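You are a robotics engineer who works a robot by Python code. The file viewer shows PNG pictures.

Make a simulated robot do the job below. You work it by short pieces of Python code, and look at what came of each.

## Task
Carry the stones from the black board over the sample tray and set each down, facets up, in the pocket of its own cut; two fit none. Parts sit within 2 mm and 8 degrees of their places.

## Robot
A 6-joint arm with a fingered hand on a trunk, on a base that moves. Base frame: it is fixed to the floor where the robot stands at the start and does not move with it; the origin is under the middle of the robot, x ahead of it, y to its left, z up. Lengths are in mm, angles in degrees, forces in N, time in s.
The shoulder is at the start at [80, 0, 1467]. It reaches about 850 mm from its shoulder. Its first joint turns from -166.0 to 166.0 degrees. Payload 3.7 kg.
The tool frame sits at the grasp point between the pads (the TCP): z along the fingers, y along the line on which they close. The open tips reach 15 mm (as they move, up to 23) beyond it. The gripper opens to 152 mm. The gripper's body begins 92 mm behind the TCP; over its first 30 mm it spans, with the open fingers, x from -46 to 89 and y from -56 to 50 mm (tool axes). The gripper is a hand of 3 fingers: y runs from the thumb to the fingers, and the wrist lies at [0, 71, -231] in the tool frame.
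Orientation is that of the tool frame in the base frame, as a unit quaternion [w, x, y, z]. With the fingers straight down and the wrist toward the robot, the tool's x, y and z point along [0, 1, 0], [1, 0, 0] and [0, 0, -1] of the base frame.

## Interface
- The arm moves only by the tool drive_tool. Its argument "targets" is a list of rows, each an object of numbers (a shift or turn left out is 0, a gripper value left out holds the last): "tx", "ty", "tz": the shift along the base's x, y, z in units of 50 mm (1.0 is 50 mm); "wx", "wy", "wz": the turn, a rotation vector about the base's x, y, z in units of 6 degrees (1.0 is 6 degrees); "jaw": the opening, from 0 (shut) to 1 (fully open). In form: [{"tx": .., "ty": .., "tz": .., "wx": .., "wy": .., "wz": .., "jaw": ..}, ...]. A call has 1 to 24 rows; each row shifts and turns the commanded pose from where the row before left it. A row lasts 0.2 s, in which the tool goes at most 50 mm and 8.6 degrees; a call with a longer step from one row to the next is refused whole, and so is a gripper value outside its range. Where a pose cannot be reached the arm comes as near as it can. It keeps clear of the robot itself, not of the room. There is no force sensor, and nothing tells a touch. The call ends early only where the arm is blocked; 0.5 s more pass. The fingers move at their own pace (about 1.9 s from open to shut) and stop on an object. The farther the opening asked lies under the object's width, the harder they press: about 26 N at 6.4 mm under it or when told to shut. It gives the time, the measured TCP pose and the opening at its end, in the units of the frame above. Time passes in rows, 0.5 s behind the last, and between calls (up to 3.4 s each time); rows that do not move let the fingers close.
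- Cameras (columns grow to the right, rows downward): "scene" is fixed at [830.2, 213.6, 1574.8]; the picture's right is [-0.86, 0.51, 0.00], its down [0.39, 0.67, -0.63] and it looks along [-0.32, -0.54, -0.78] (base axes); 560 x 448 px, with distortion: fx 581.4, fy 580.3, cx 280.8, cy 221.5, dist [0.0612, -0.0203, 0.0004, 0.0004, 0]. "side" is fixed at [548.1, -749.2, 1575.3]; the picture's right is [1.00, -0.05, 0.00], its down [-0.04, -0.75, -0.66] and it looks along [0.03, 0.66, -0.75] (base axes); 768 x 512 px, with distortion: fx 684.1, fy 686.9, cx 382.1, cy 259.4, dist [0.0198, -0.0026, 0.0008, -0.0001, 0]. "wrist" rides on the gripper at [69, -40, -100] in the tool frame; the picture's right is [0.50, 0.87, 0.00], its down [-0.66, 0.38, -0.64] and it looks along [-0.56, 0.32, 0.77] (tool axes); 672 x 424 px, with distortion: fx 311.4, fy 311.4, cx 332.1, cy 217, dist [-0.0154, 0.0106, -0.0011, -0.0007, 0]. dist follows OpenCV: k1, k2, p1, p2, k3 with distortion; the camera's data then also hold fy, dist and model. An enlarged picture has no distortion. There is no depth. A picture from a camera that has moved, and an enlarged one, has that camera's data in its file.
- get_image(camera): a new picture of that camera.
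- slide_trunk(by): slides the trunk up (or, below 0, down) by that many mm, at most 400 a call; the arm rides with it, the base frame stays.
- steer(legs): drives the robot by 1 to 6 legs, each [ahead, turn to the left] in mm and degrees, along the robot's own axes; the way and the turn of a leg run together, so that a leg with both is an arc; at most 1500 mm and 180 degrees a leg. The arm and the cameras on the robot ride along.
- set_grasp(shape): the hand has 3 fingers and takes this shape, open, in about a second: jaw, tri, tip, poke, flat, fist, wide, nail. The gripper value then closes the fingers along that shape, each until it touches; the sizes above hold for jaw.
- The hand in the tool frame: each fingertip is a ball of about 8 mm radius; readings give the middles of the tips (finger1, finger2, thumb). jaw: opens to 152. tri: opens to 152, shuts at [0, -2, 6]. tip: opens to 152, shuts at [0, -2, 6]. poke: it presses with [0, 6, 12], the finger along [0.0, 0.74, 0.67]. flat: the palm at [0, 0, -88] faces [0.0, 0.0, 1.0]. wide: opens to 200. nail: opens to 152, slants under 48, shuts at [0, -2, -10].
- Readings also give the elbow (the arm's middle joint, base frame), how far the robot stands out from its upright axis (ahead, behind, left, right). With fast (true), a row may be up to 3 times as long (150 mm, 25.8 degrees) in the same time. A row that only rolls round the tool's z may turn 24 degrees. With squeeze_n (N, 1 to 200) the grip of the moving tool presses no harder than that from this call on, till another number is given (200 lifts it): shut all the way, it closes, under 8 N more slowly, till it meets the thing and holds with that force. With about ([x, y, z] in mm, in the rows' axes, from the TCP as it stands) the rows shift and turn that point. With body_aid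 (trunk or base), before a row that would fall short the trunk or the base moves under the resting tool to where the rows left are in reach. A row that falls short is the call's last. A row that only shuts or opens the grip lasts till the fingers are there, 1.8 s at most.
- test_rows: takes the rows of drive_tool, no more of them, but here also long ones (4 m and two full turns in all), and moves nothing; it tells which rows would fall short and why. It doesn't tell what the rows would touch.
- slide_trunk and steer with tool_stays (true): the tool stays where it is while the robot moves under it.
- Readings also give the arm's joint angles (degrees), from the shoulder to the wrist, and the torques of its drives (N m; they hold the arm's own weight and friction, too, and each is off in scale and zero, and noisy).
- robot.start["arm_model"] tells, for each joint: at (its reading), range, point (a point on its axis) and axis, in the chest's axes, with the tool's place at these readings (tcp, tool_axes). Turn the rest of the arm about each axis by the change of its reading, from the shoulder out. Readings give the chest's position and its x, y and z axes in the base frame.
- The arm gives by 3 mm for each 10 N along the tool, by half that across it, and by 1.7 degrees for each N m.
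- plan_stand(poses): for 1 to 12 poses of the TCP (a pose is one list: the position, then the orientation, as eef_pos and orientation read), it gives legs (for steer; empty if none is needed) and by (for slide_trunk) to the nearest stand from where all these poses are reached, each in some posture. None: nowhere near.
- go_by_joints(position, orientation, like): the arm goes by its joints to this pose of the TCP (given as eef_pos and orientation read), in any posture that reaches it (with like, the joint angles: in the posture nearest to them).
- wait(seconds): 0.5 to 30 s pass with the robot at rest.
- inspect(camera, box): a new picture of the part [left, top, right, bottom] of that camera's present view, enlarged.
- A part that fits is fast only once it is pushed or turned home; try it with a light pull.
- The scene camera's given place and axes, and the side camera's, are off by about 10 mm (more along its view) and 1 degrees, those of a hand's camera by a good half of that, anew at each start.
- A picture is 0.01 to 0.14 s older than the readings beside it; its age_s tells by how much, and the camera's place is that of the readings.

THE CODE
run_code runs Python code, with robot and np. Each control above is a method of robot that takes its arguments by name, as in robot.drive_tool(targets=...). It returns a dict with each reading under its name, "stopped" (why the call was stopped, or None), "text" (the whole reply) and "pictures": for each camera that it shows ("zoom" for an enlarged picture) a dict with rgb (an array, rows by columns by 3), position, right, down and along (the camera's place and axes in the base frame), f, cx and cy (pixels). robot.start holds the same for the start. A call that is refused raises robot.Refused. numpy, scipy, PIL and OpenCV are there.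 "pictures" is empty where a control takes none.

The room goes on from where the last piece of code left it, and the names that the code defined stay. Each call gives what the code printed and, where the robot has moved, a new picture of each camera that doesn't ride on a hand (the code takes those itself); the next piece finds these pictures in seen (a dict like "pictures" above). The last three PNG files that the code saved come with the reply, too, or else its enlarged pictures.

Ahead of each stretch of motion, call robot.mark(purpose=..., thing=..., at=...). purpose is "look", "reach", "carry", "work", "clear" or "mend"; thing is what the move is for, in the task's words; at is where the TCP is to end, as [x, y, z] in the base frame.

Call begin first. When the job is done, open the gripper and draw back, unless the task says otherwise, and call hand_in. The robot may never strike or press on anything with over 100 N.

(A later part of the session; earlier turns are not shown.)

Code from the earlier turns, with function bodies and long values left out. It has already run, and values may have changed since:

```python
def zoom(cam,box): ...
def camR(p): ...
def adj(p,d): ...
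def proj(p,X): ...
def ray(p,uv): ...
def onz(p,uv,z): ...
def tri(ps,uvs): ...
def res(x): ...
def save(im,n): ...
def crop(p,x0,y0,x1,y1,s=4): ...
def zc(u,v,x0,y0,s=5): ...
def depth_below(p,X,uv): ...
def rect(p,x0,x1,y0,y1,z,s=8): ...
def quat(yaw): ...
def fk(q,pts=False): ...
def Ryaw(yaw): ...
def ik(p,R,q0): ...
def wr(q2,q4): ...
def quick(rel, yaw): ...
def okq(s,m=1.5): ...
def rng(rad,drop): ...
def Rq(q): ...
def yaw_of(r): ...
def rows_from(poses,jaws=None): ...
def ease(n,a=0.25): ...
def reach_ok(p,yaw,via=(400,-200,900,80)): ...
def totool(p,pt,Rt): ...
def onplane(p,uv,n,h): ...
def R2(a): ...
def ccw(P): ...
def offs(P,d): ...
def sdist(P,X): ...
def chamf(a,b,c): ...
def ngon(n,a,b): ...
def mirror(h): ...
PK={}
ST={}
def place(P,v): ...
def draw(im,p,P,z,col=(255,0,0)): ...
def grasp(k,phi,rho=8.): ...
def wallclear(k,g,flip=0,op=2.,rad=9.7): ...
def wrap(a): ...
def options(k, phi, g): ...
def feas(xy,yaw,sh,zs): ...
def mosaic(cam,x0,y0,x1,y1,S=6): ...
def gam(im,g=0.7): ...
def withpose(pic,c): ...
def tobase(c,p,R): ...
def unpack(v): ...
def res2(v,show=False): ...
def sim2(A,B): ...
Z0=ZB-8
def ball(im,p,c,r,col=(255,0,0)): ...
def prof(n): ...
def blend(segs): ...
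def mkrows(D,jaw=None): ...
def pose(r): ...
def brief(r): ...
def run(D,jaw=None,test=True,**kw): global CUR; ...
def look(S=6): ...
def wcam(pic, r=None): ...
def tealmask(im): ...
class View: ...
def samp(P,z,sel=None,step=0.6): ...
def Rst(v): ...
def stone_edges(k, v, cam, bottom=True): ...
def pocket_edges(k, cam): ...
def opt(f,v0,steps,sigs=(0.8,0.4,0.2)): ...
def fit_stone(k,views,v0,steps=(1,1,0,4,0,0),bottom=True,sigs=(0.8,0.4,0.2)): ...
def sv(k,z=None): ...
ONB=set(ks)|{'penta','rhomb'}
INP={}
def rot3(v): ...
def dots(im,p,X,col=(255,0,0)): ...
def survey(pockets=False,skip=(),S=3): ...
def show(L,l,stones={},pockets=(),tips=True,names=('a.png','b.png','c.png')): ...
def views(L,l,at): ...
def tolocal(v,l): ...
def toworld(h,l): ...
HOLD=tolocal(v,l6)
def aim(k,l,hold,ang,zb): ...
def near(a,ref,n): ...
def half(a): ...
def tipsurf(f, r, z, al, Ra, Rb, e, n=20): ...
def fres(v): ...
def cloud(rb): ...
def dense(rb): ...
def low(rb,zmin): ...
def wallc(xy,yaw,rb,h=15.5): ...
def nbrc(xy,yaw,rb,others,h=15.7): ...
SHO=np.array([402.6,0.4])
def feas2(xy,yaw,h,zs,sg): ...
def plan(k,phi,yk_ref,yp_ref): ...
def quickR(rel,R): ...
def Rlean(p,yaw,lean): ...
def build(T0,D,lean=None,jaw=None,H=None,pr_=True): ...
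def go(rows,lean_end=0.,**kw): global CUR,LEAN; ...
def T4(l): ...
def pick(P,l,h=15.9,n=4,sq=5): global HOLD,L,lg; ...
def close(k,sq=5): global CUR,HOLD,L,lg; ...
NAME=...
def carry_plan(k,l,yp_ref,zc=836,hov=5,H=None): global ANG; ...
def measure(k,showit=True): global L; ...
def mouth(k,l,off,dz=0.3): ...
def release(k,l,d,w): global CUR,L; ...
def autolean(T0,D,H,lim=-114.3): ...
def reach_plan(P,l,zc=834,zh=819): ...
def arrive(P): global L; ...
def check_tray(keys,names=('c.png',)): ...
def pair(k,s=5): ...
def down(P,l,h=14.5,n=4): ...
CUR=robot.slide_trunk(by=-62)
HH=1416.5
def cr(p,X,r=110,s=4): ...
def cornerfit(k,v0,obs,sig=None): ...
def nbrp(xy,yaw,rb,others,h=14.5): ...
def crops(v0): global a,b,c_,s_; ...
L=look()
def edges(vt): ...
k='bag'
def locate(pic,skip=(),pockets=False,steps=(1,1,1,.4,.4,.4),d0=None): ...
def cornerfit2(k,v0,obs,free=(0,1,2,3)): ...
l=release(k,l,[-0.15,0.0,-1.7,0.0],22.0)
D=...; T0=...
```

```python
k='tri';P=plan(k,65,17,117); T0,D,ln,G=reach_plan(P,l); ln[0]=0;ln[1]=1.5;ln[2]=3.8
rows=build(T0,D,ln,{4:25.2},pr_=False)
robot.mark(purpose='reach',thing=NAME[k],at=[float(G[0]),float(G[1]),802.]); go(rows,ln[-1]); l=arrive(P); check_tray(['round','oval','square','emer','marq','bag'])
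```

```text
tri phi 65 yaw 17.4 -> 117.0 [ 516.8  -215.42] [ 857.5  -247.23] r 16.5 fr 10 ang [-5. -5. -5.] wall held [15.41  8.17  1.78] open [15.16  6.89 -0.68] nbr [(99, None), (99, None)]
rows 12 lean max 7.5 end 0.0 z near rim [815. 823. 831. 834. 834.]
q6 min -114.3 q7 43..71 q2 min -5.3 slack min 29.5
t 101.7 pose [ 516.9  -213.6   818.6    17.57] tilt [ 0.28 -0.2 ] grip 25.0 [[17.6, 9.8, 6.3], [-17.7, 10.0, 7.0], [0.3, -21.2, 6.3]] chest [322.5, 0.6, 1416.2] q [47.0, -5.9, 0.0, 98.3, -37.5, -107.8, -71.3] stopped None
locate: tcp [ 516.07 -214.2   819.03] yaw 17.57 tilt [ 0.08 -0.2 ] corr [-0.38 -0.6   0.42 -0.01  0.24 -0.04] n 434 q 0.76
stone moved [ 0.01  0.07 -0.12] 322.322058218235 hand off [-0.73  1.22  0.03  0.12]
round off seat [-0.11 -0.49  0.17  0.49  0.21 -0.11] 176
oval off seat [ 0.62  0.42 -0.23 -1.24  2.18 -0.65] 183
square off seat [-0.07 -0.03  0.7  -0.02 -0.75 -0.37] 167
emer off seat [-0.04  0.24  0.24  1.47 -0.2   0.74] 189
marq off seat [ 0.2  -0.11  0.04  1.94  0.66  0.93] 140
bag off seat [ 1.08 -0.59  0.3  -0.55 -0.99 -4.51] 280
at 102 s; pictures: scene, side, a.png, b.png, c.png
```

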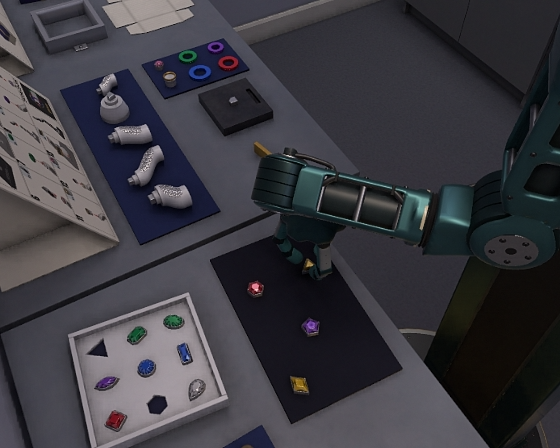

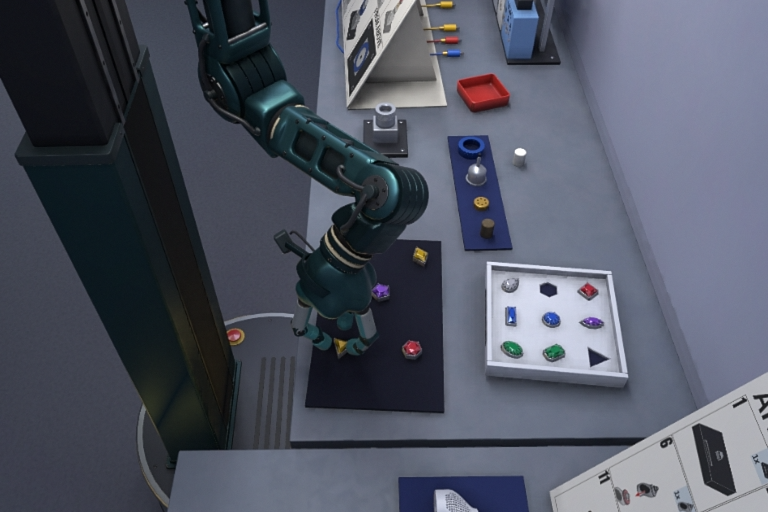

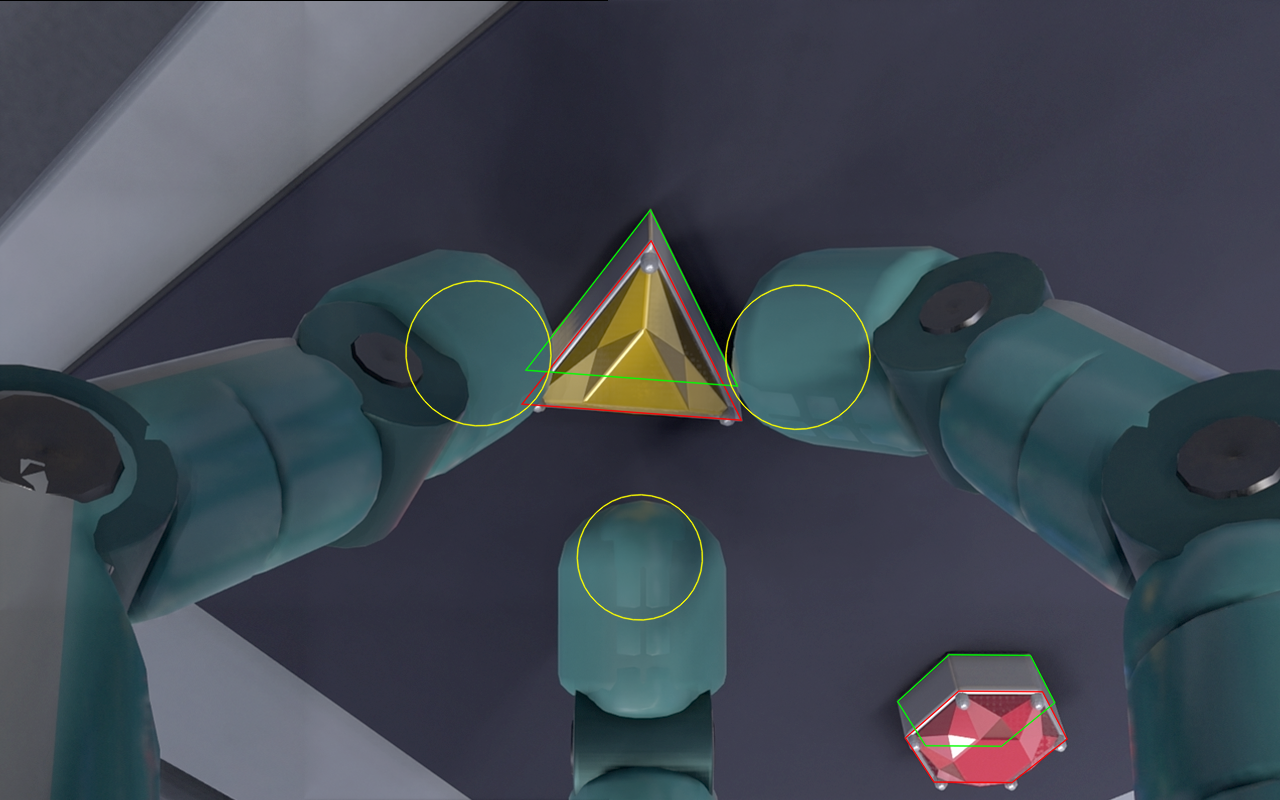

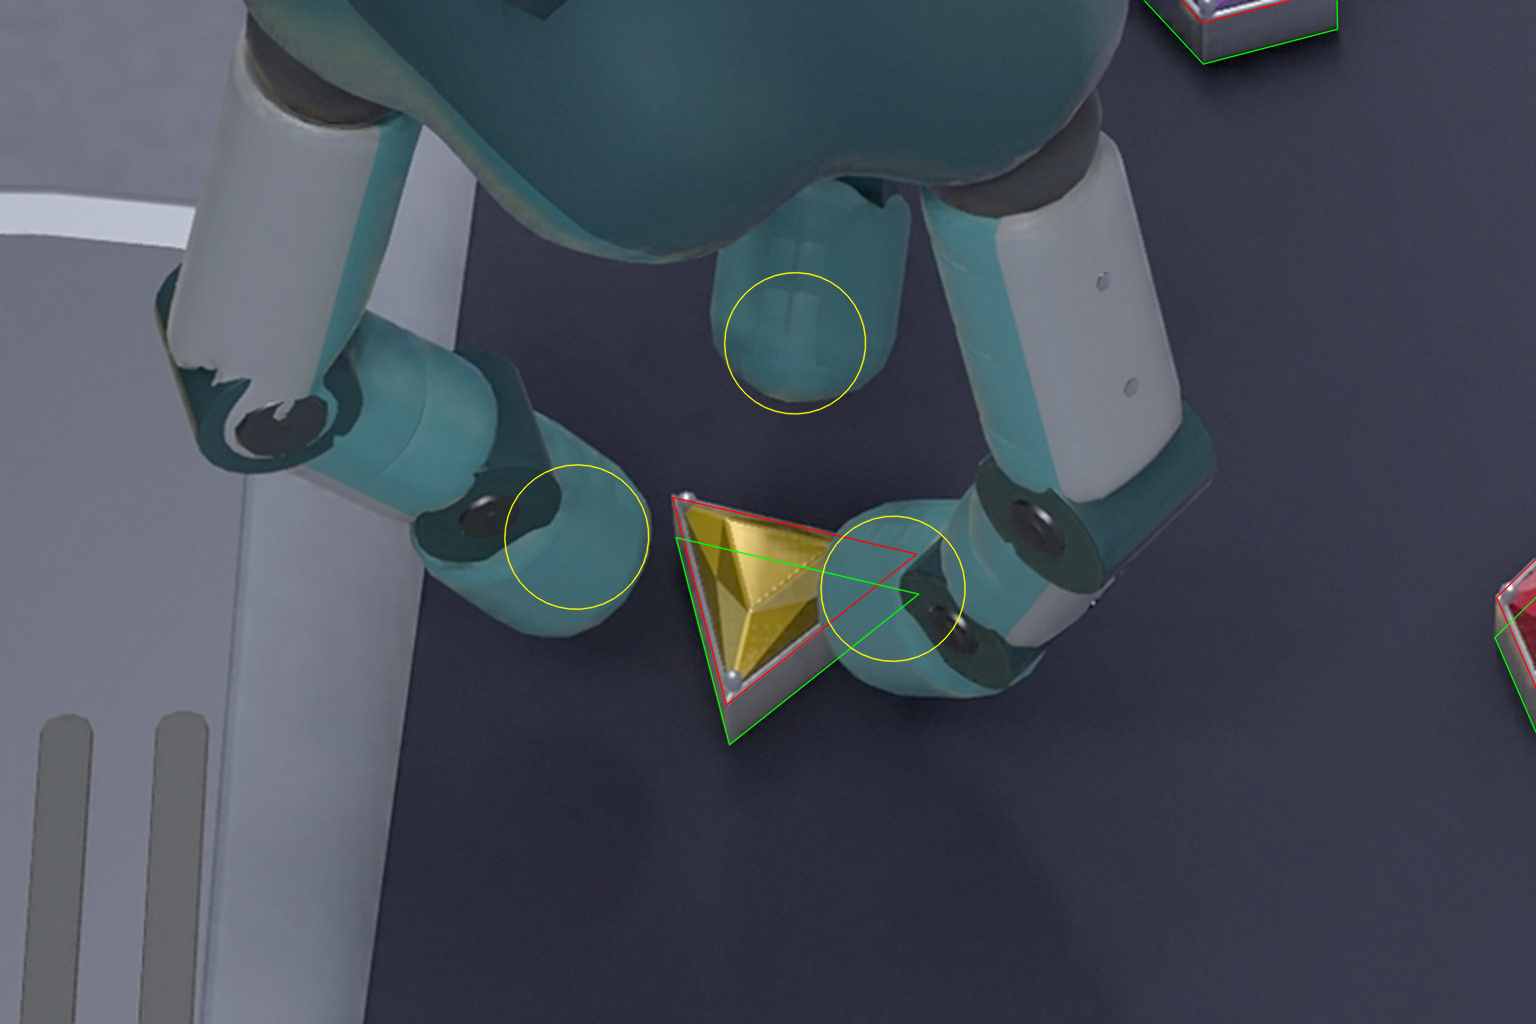

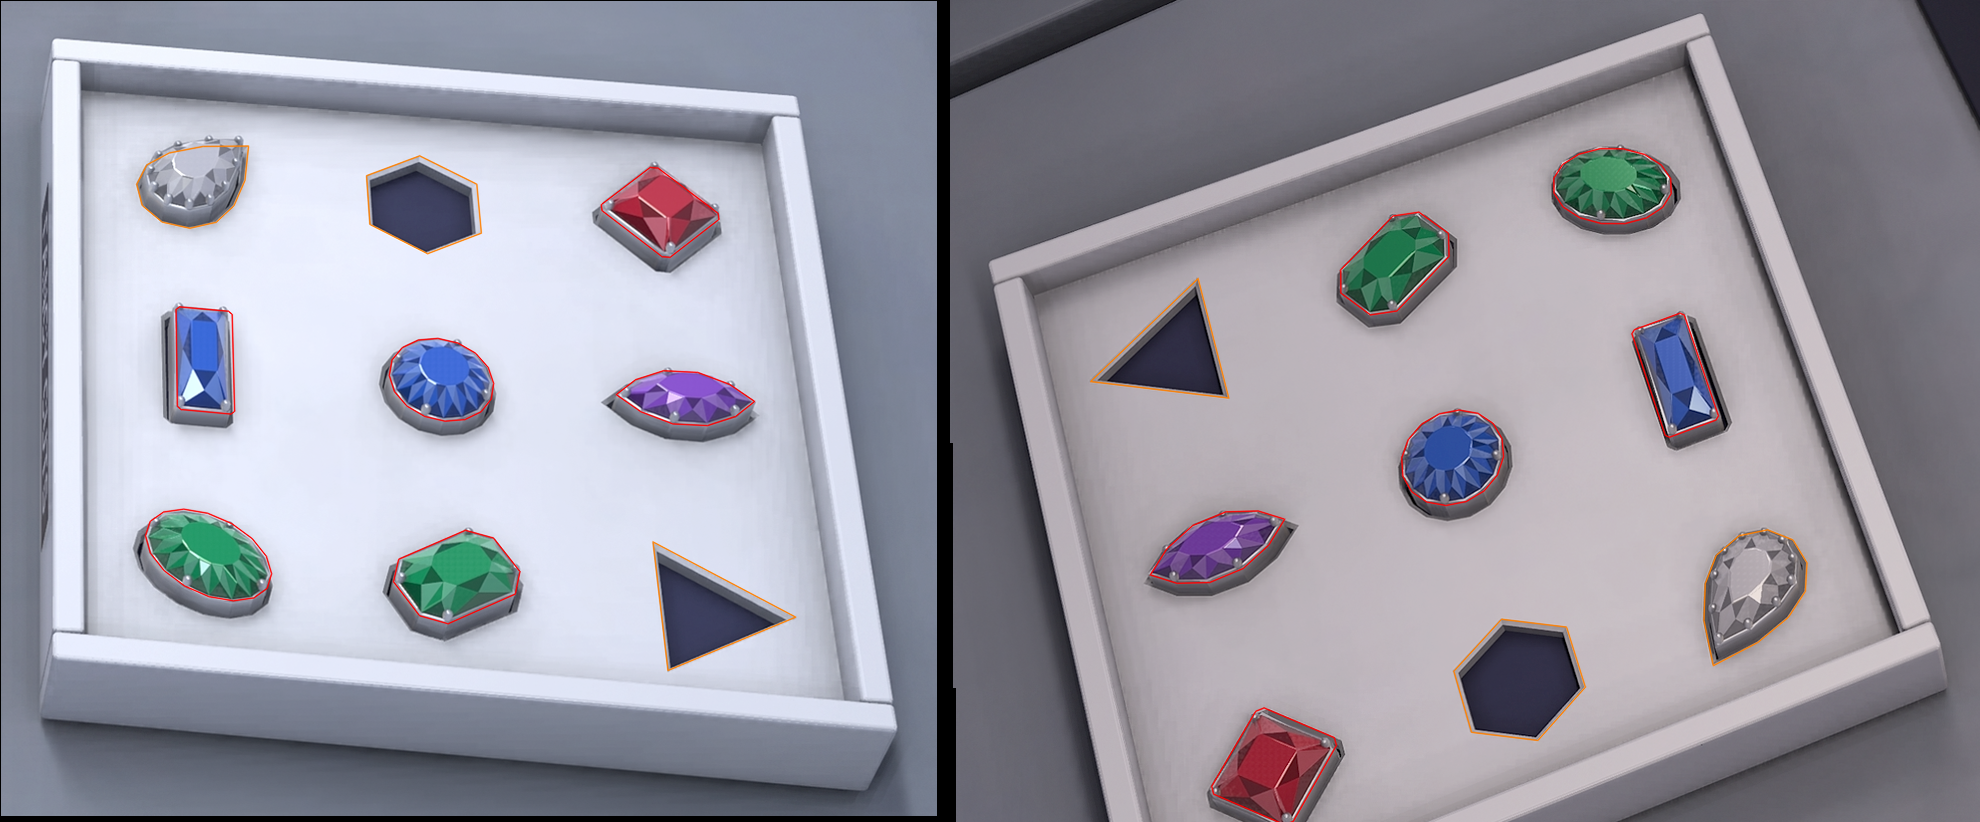

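```python
INP['bag'][:2]=PK['bag'][:2]+[0.45,-0.5]
l=survey()
l=down(P,l,h=14.7)
if 13.3<l['p'][2]-Z0<15.4: v=close(k)
```

```text
locate: tcp [ 516.09 -214.35  818.92] yaw 17.63 tilt [ 0.12 -0.11] corr [-0.36 -0.75  0.31  0.08  0.2   0.02] n 631 q 0.76
down [  0.71  -1.07 -17.07  -0.19]
q6 min -107.6 q7 69..71 q2 min -5.4 slack min 139.7
t 102.7 pose [ 517.2  -214.9   802.     17.09] tilt [ 0.18 -0.14] grip 25.0 [[17.6, 9.8, 6.3], [-17.7, 10.0, 7.0], [0.3, -21.2, 6.3]] chest [322.4, 0.7, 1416.2] q [47.0, -5.1, 0.0, 93.9, -36.8, -105.2, -68.6] stopped None
locate: tcp [ 517.24 -215.88  802.55] yaw 17.14 tilt [-0.04 -0.12] corr [-1.22 -0.72  1.4   0.01  0.26  0.08] n 644 q 0.75
h 15.40 off [ 0.43 -0.46  0.7  -0.3 ]
at 103 s; pictures: scene, side, 1757_zoom.png, 1758_zoom.png, 1759_zoom.png
```

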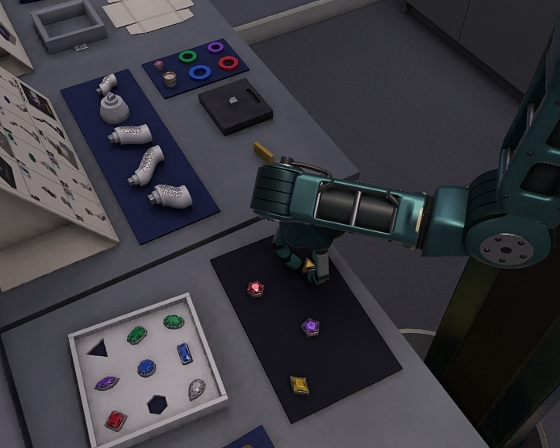

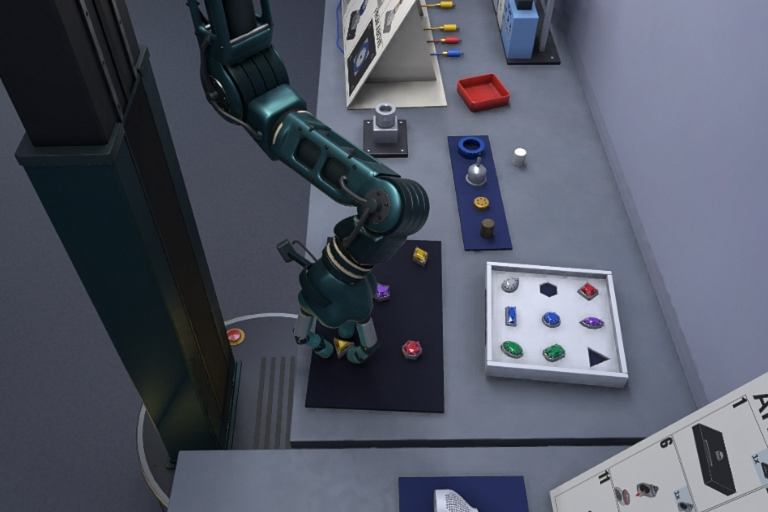

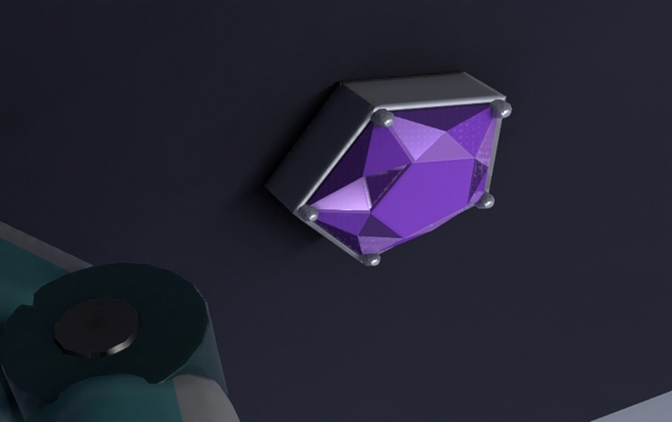

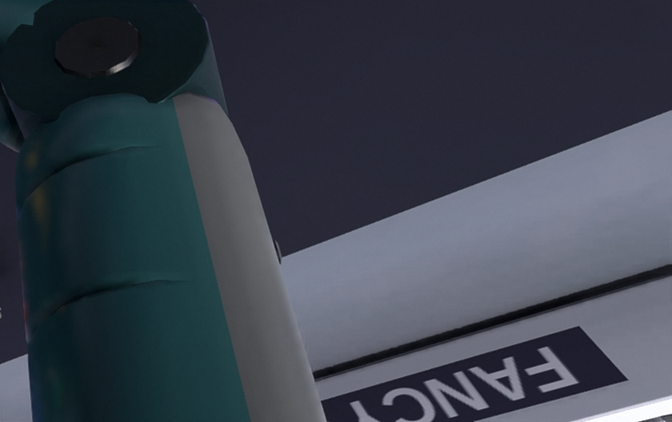

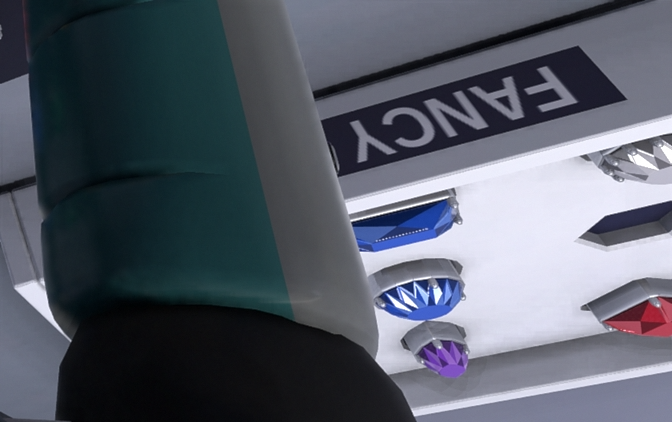

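```python
def close2(k,d,sq=5):
    global CUR,L,HOLD,lg
    CUR=robot.drive_tool(targets=[dict(tx=d[0]/50,ty=d[1]/50,tz=d[2]/50),dict(jaw=0.)],squeeze_n=sq);brief(CUR)
    lg=survey(skip=(k,));L=look()
    VV=views(L,lg,sv(k)[:3]);v,s=fit_stone(k,VV,sv(k),sigs=(.8,.4,.2));print('h %.2f'%(lg['p'][2]-Z0),'stone',v,'moved',v[[0,1,3]]-ST[k],s)
    HOLD=tolocal(v,lg);print('hold',HOLD['p']);show(L,lg,{k:v},tips=False);return v
v=close2(k,[-0.3,0.3,-0.9])
```

```text
t 104.0 pose [ 517.9  -215.6   801.1    17.09] tilt [ 0.18 -0.14] grip 13.6 [[14.5, 8.5, 5.7], [-11.8, 7.2, 6.5], [-0.2, -14.8, 5.9]] chest [322.5, 0.6, 1416.2] q [47.0, -5.1, 0.0, 93.6, -36.7, -104.9, -68.5] stopped None
locate: tcp [ 517.2  -215.65  801.39] yaw 17.06 tilt [-0.16 -0.31] corr [-0.96  0.03  1.42 -0.05  0.37 -0.02] n 428 q 0.71
h 14.24 stone [ 517.   -214.41  787.15   14.3     0.      0.  ] moved [0.2  1.01 1.85] 166.80276349639814
hold [ 1.3   0.24 14.23]
at 104 s; pictures: scene, side, a.png, b.png, c.png
```

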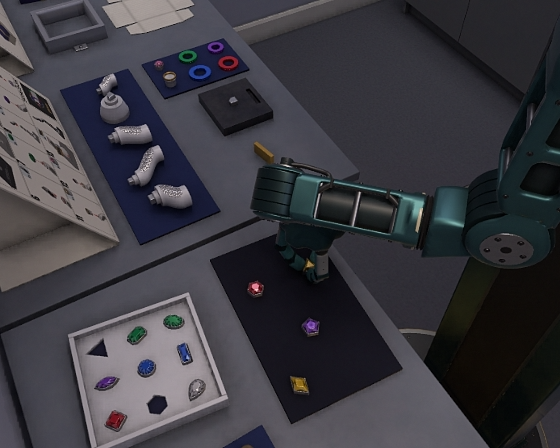

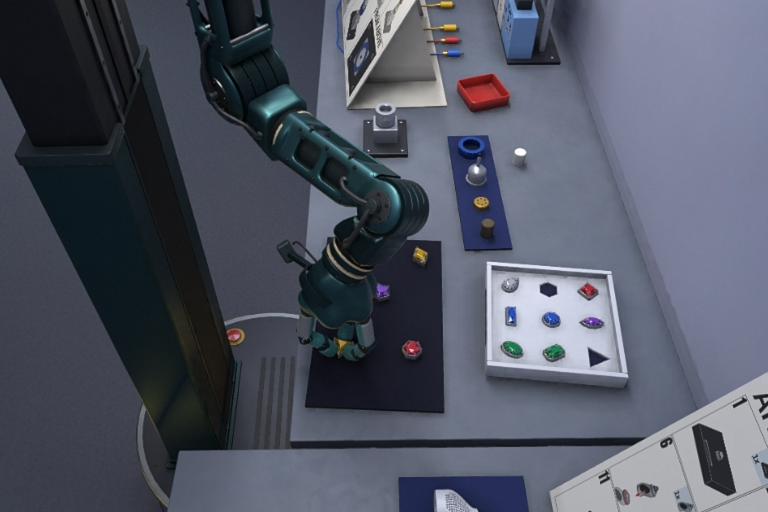

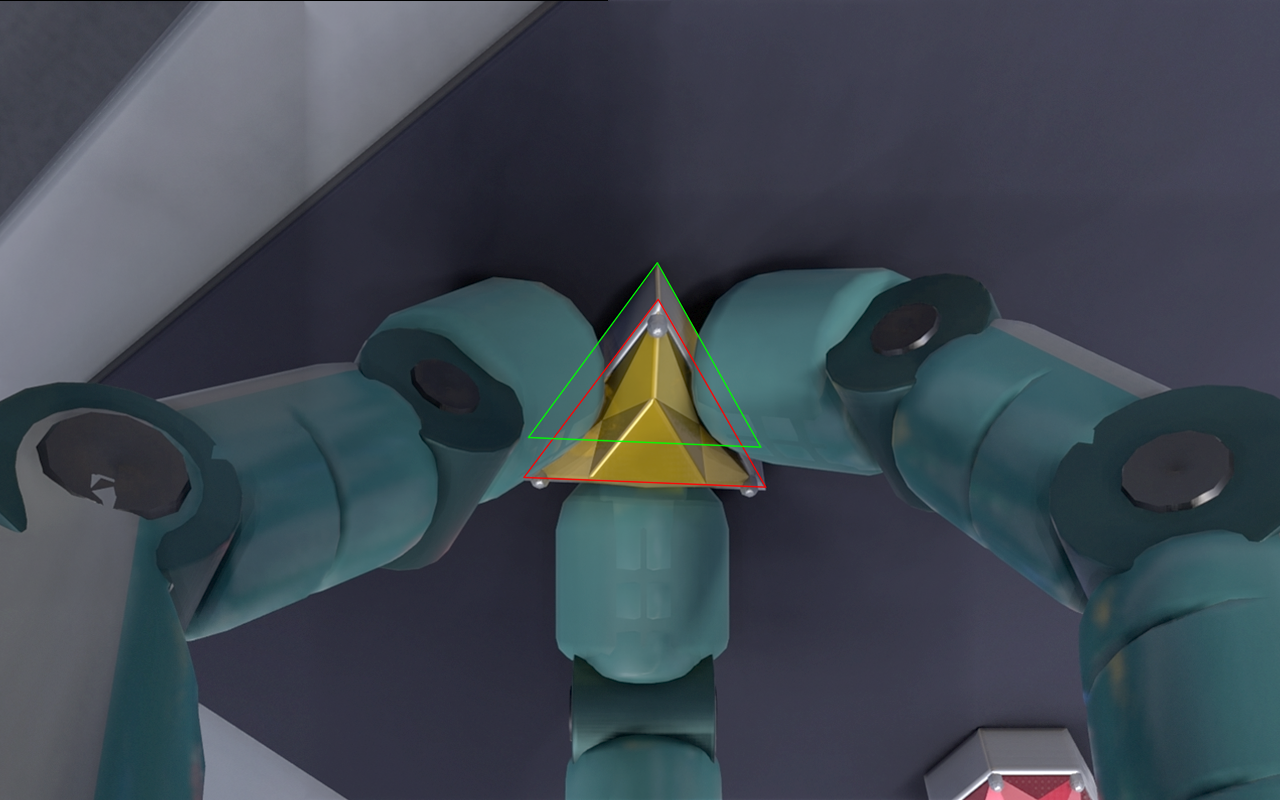

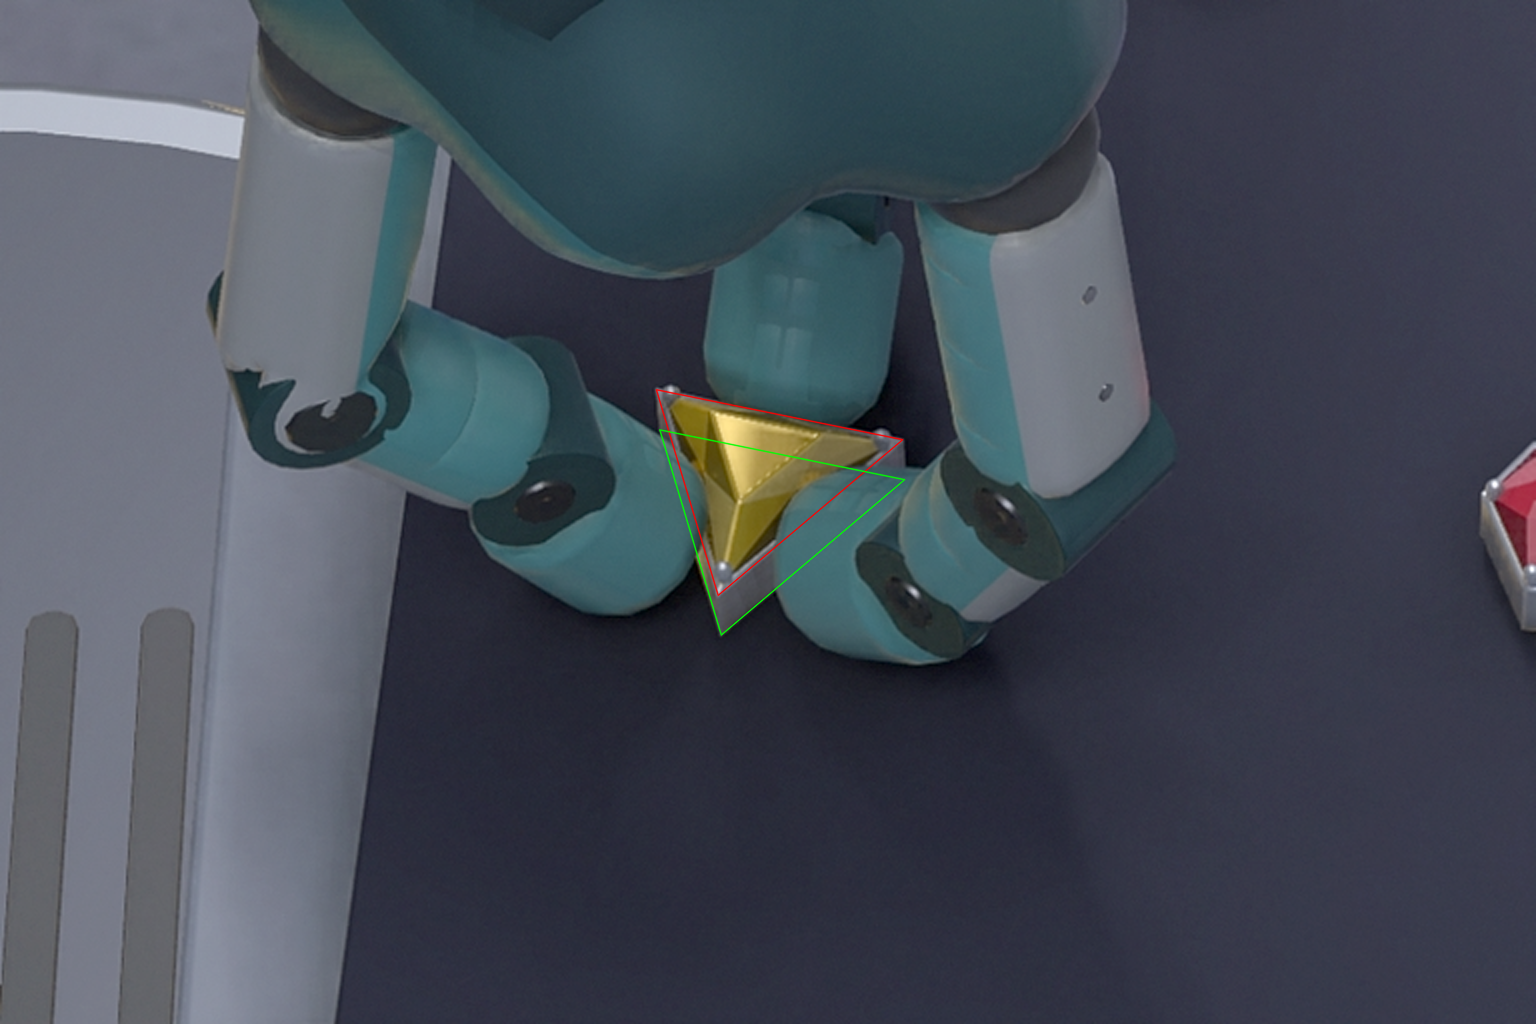

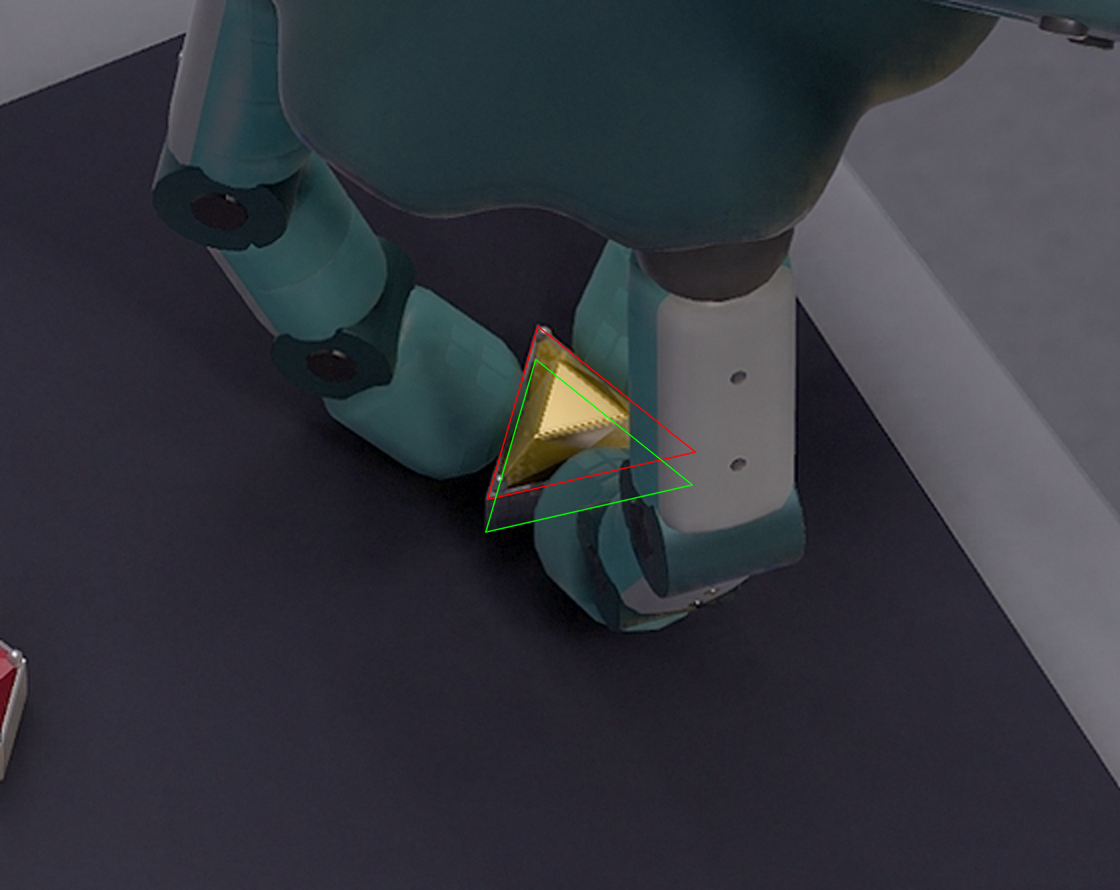

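```python
T0,D,ln,G=carry_plan(k,lg,117); rows=build(T0,D,ln,pr_=False); print(ln.round(1));Q=T0+np.cumsum(D,0);print(Q.round(0)); assert ln[0]<0.5 and ln[-1]<0.1 and Q[Q[:,0]>555,2][0]>828
ONB.discard(k); robot.mark(purpose='carry',thing=NAME[k],at=[float(G[0]),float(G[1]),812.]); go(rows,ln[-1]); l,v0,v,vw=measure(k)
```

```text
goal [ 858.7  -246.87  816.89  114.77] wall [16.55  4.97  0.46] lean max 0.0 end 0.0 20
q6 min -108.5 q7 69..124 q2 min -5.1 slack min 14.1
[0. 0. 0. 0. 0. 0. 0. 0. 0. 0. 0. 0. 0. 0. 0. 0. 0. 0. 0. 0.]
[[ 517. -216.  805.   17.]
 [ 517. -216.  813.   17.]
 [ 526. -216.  824.   19.]
 [ 546. -218.  832.   25.]
 [ 572. -221.  836.   33.]
 [ 598. -223.  836.   40.]
 [ 623. -225.  836.   47.]
 [ 649. -228.  836.   55.]
 [ 675. -230.  836.   62.]
 [ 701. -232.  836.   70.]
 [ 727. -235.  836.   77.]
 [ 753. -237.  836.   84.]
 [ 778. -240.  836.   92.]
 [ 804. -242.  836.   99.]
 [ 830. -244.  836.  107.]
 [ 850. -246.  836.  112.]
 [ 859. -247.  833.  115.]
 [ 859. -247.  826.  115.]
 [ 859. -247.  820.  115.]
 [ 859. -247.  817.  115.]]
t 108.3 pose [ 857.1  -245.3   815.4   115.07] tilt [-0.14  0.09] grip 14.1 [[12.8, 8.4, 5.5], [-11.8, 7.2, 6.5], [-0.2, -14.8, 5.9]] chest [322.5, 0.7, 1416.2] q [23.3, 34.4, 0.0, 39.1, -35.5, -47.4, -120.0] stopped None
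locate: tcp [ 857.26 -246.03  815.59] yaw 115.07 tilt [-0.11  0.15] corr [-1.16  0.01  0.73 -0.01  0.08  0.1 ] n 1703 q 0.70
off pocket: by hold [-1.55  0.91  3.7   0.3 ] by 3 cams [-1.13  1.1   3.04  0.06] wrist [-1.45  0.68  3.7  -0.31] tilt [0.27 0.44]
at 108 s; pictures: scene, side, a.png, b.png, c.png
```

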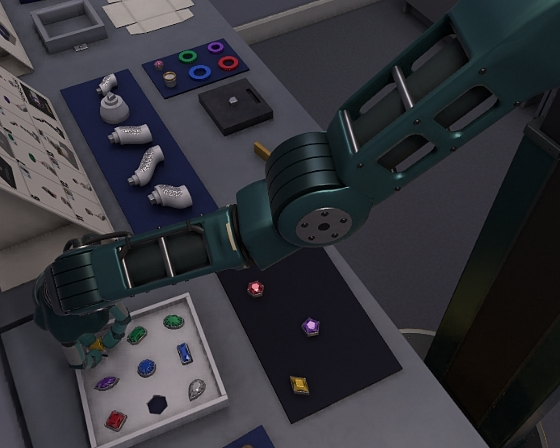

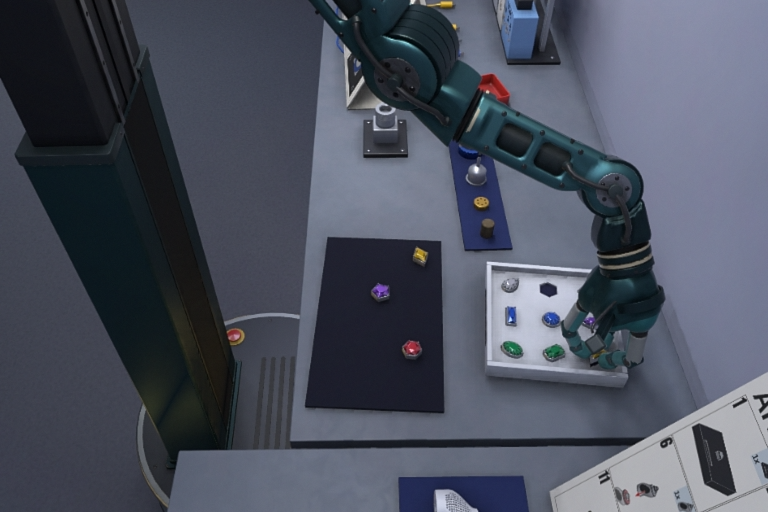

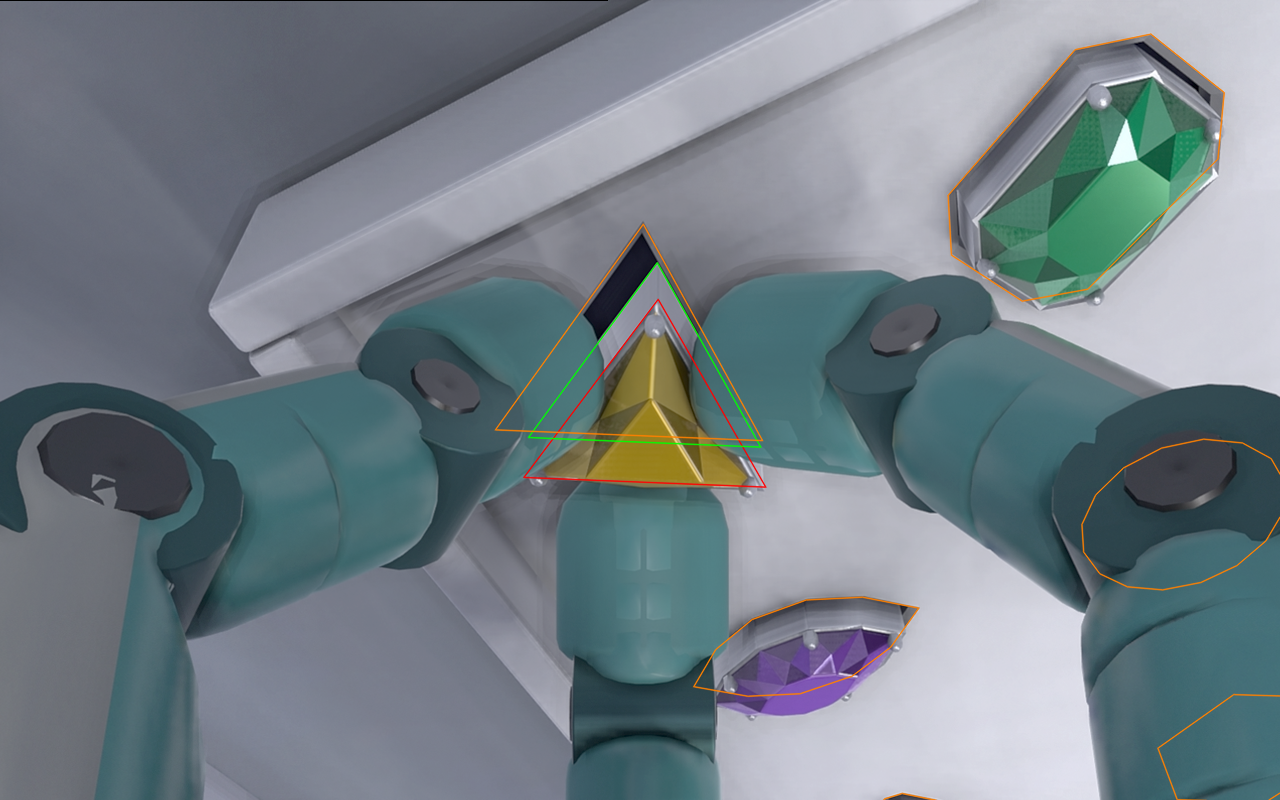

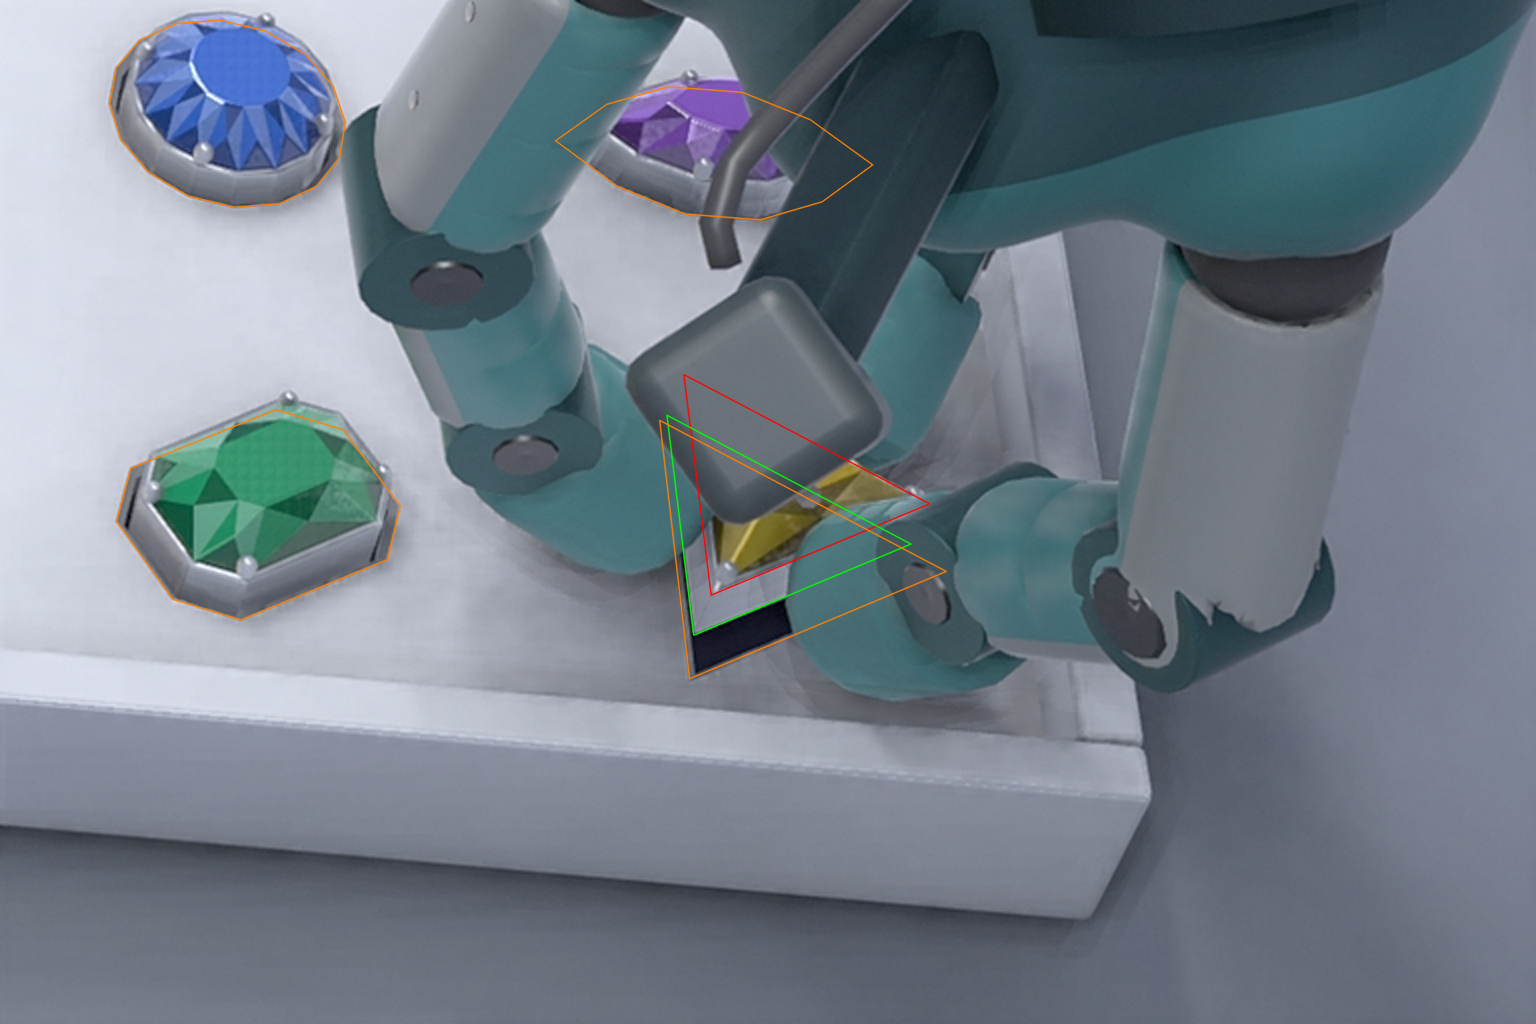

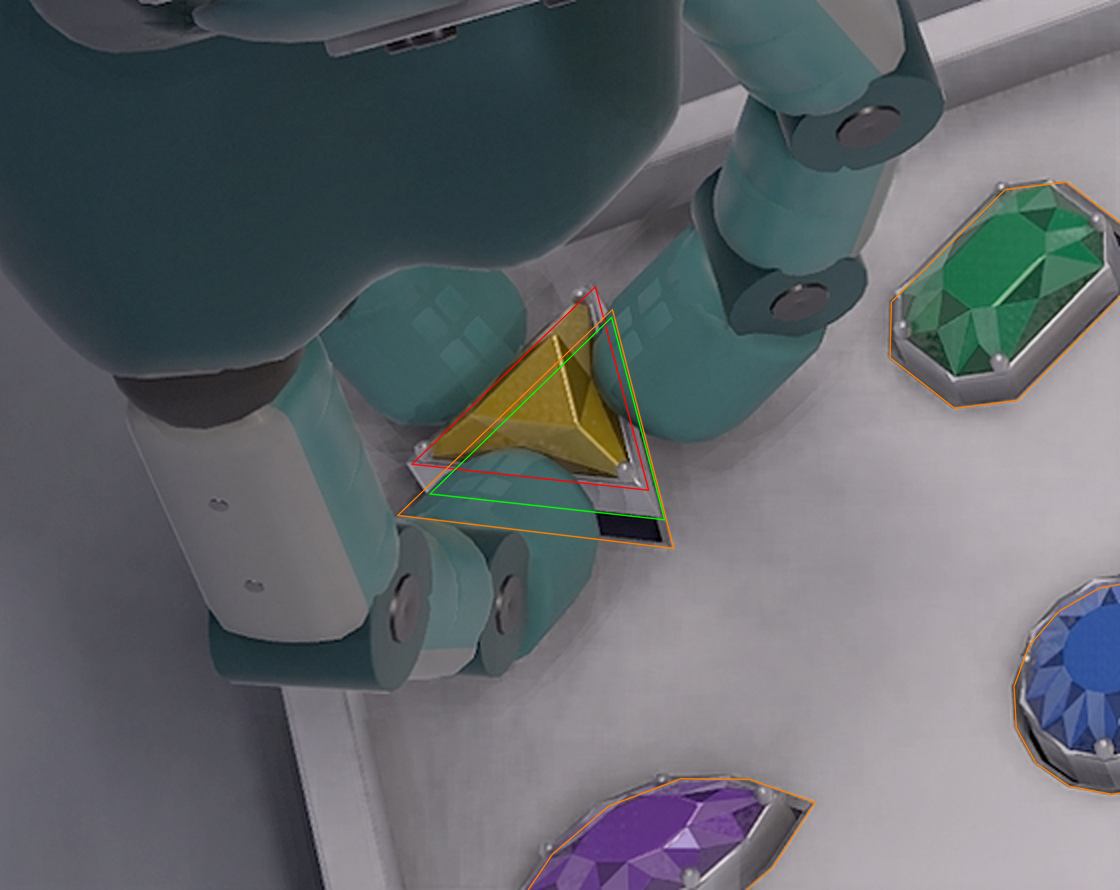

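```python
l,v0,v,vw=mouth(k,l,[-1.3,0.8,3.6,0.0],dz=0.6)
```

```text
move [ 1.3 -0.8 -3.  -0. ]
q6 min -46.8 q7 118..119 q2 min 34.8 slack min 11.7
t 109.4 pose [ 860.3  -247.3   813.6   115.07] tilt [-0.14  0.09] grip 13.5 [[12.5, 7.2, 5.8], [-11.8, 7.2, 6.5], [-0.2, -14.8, 5.9]] chest [322.6, 0.6, 1416.2] q [23.4, 35.8, 0.0, 35.6, -36.6, -45.7, -118.3] stopped None
locate: tcp [ 859.49 -247.55  812.72] yaw 115.02 tilt [-0.05  0.16] corr [-0.76  0.6   0.4   0.02 -0.    0.03] n 1795 q 0.67
off pocket: by hold [ 0.69 -0.61  0.84  0.25] by 3 cams [ 0.84 -0.88  0.69 -0.32] wrist [ 0.65 -0.87  0.84  0.04] tilt [0.28 0.38]
moved [ 2.23 -1.52 -2.86 -0.04]
at 109 s; pictures: scene, side, a.png, b.png, c.png
```

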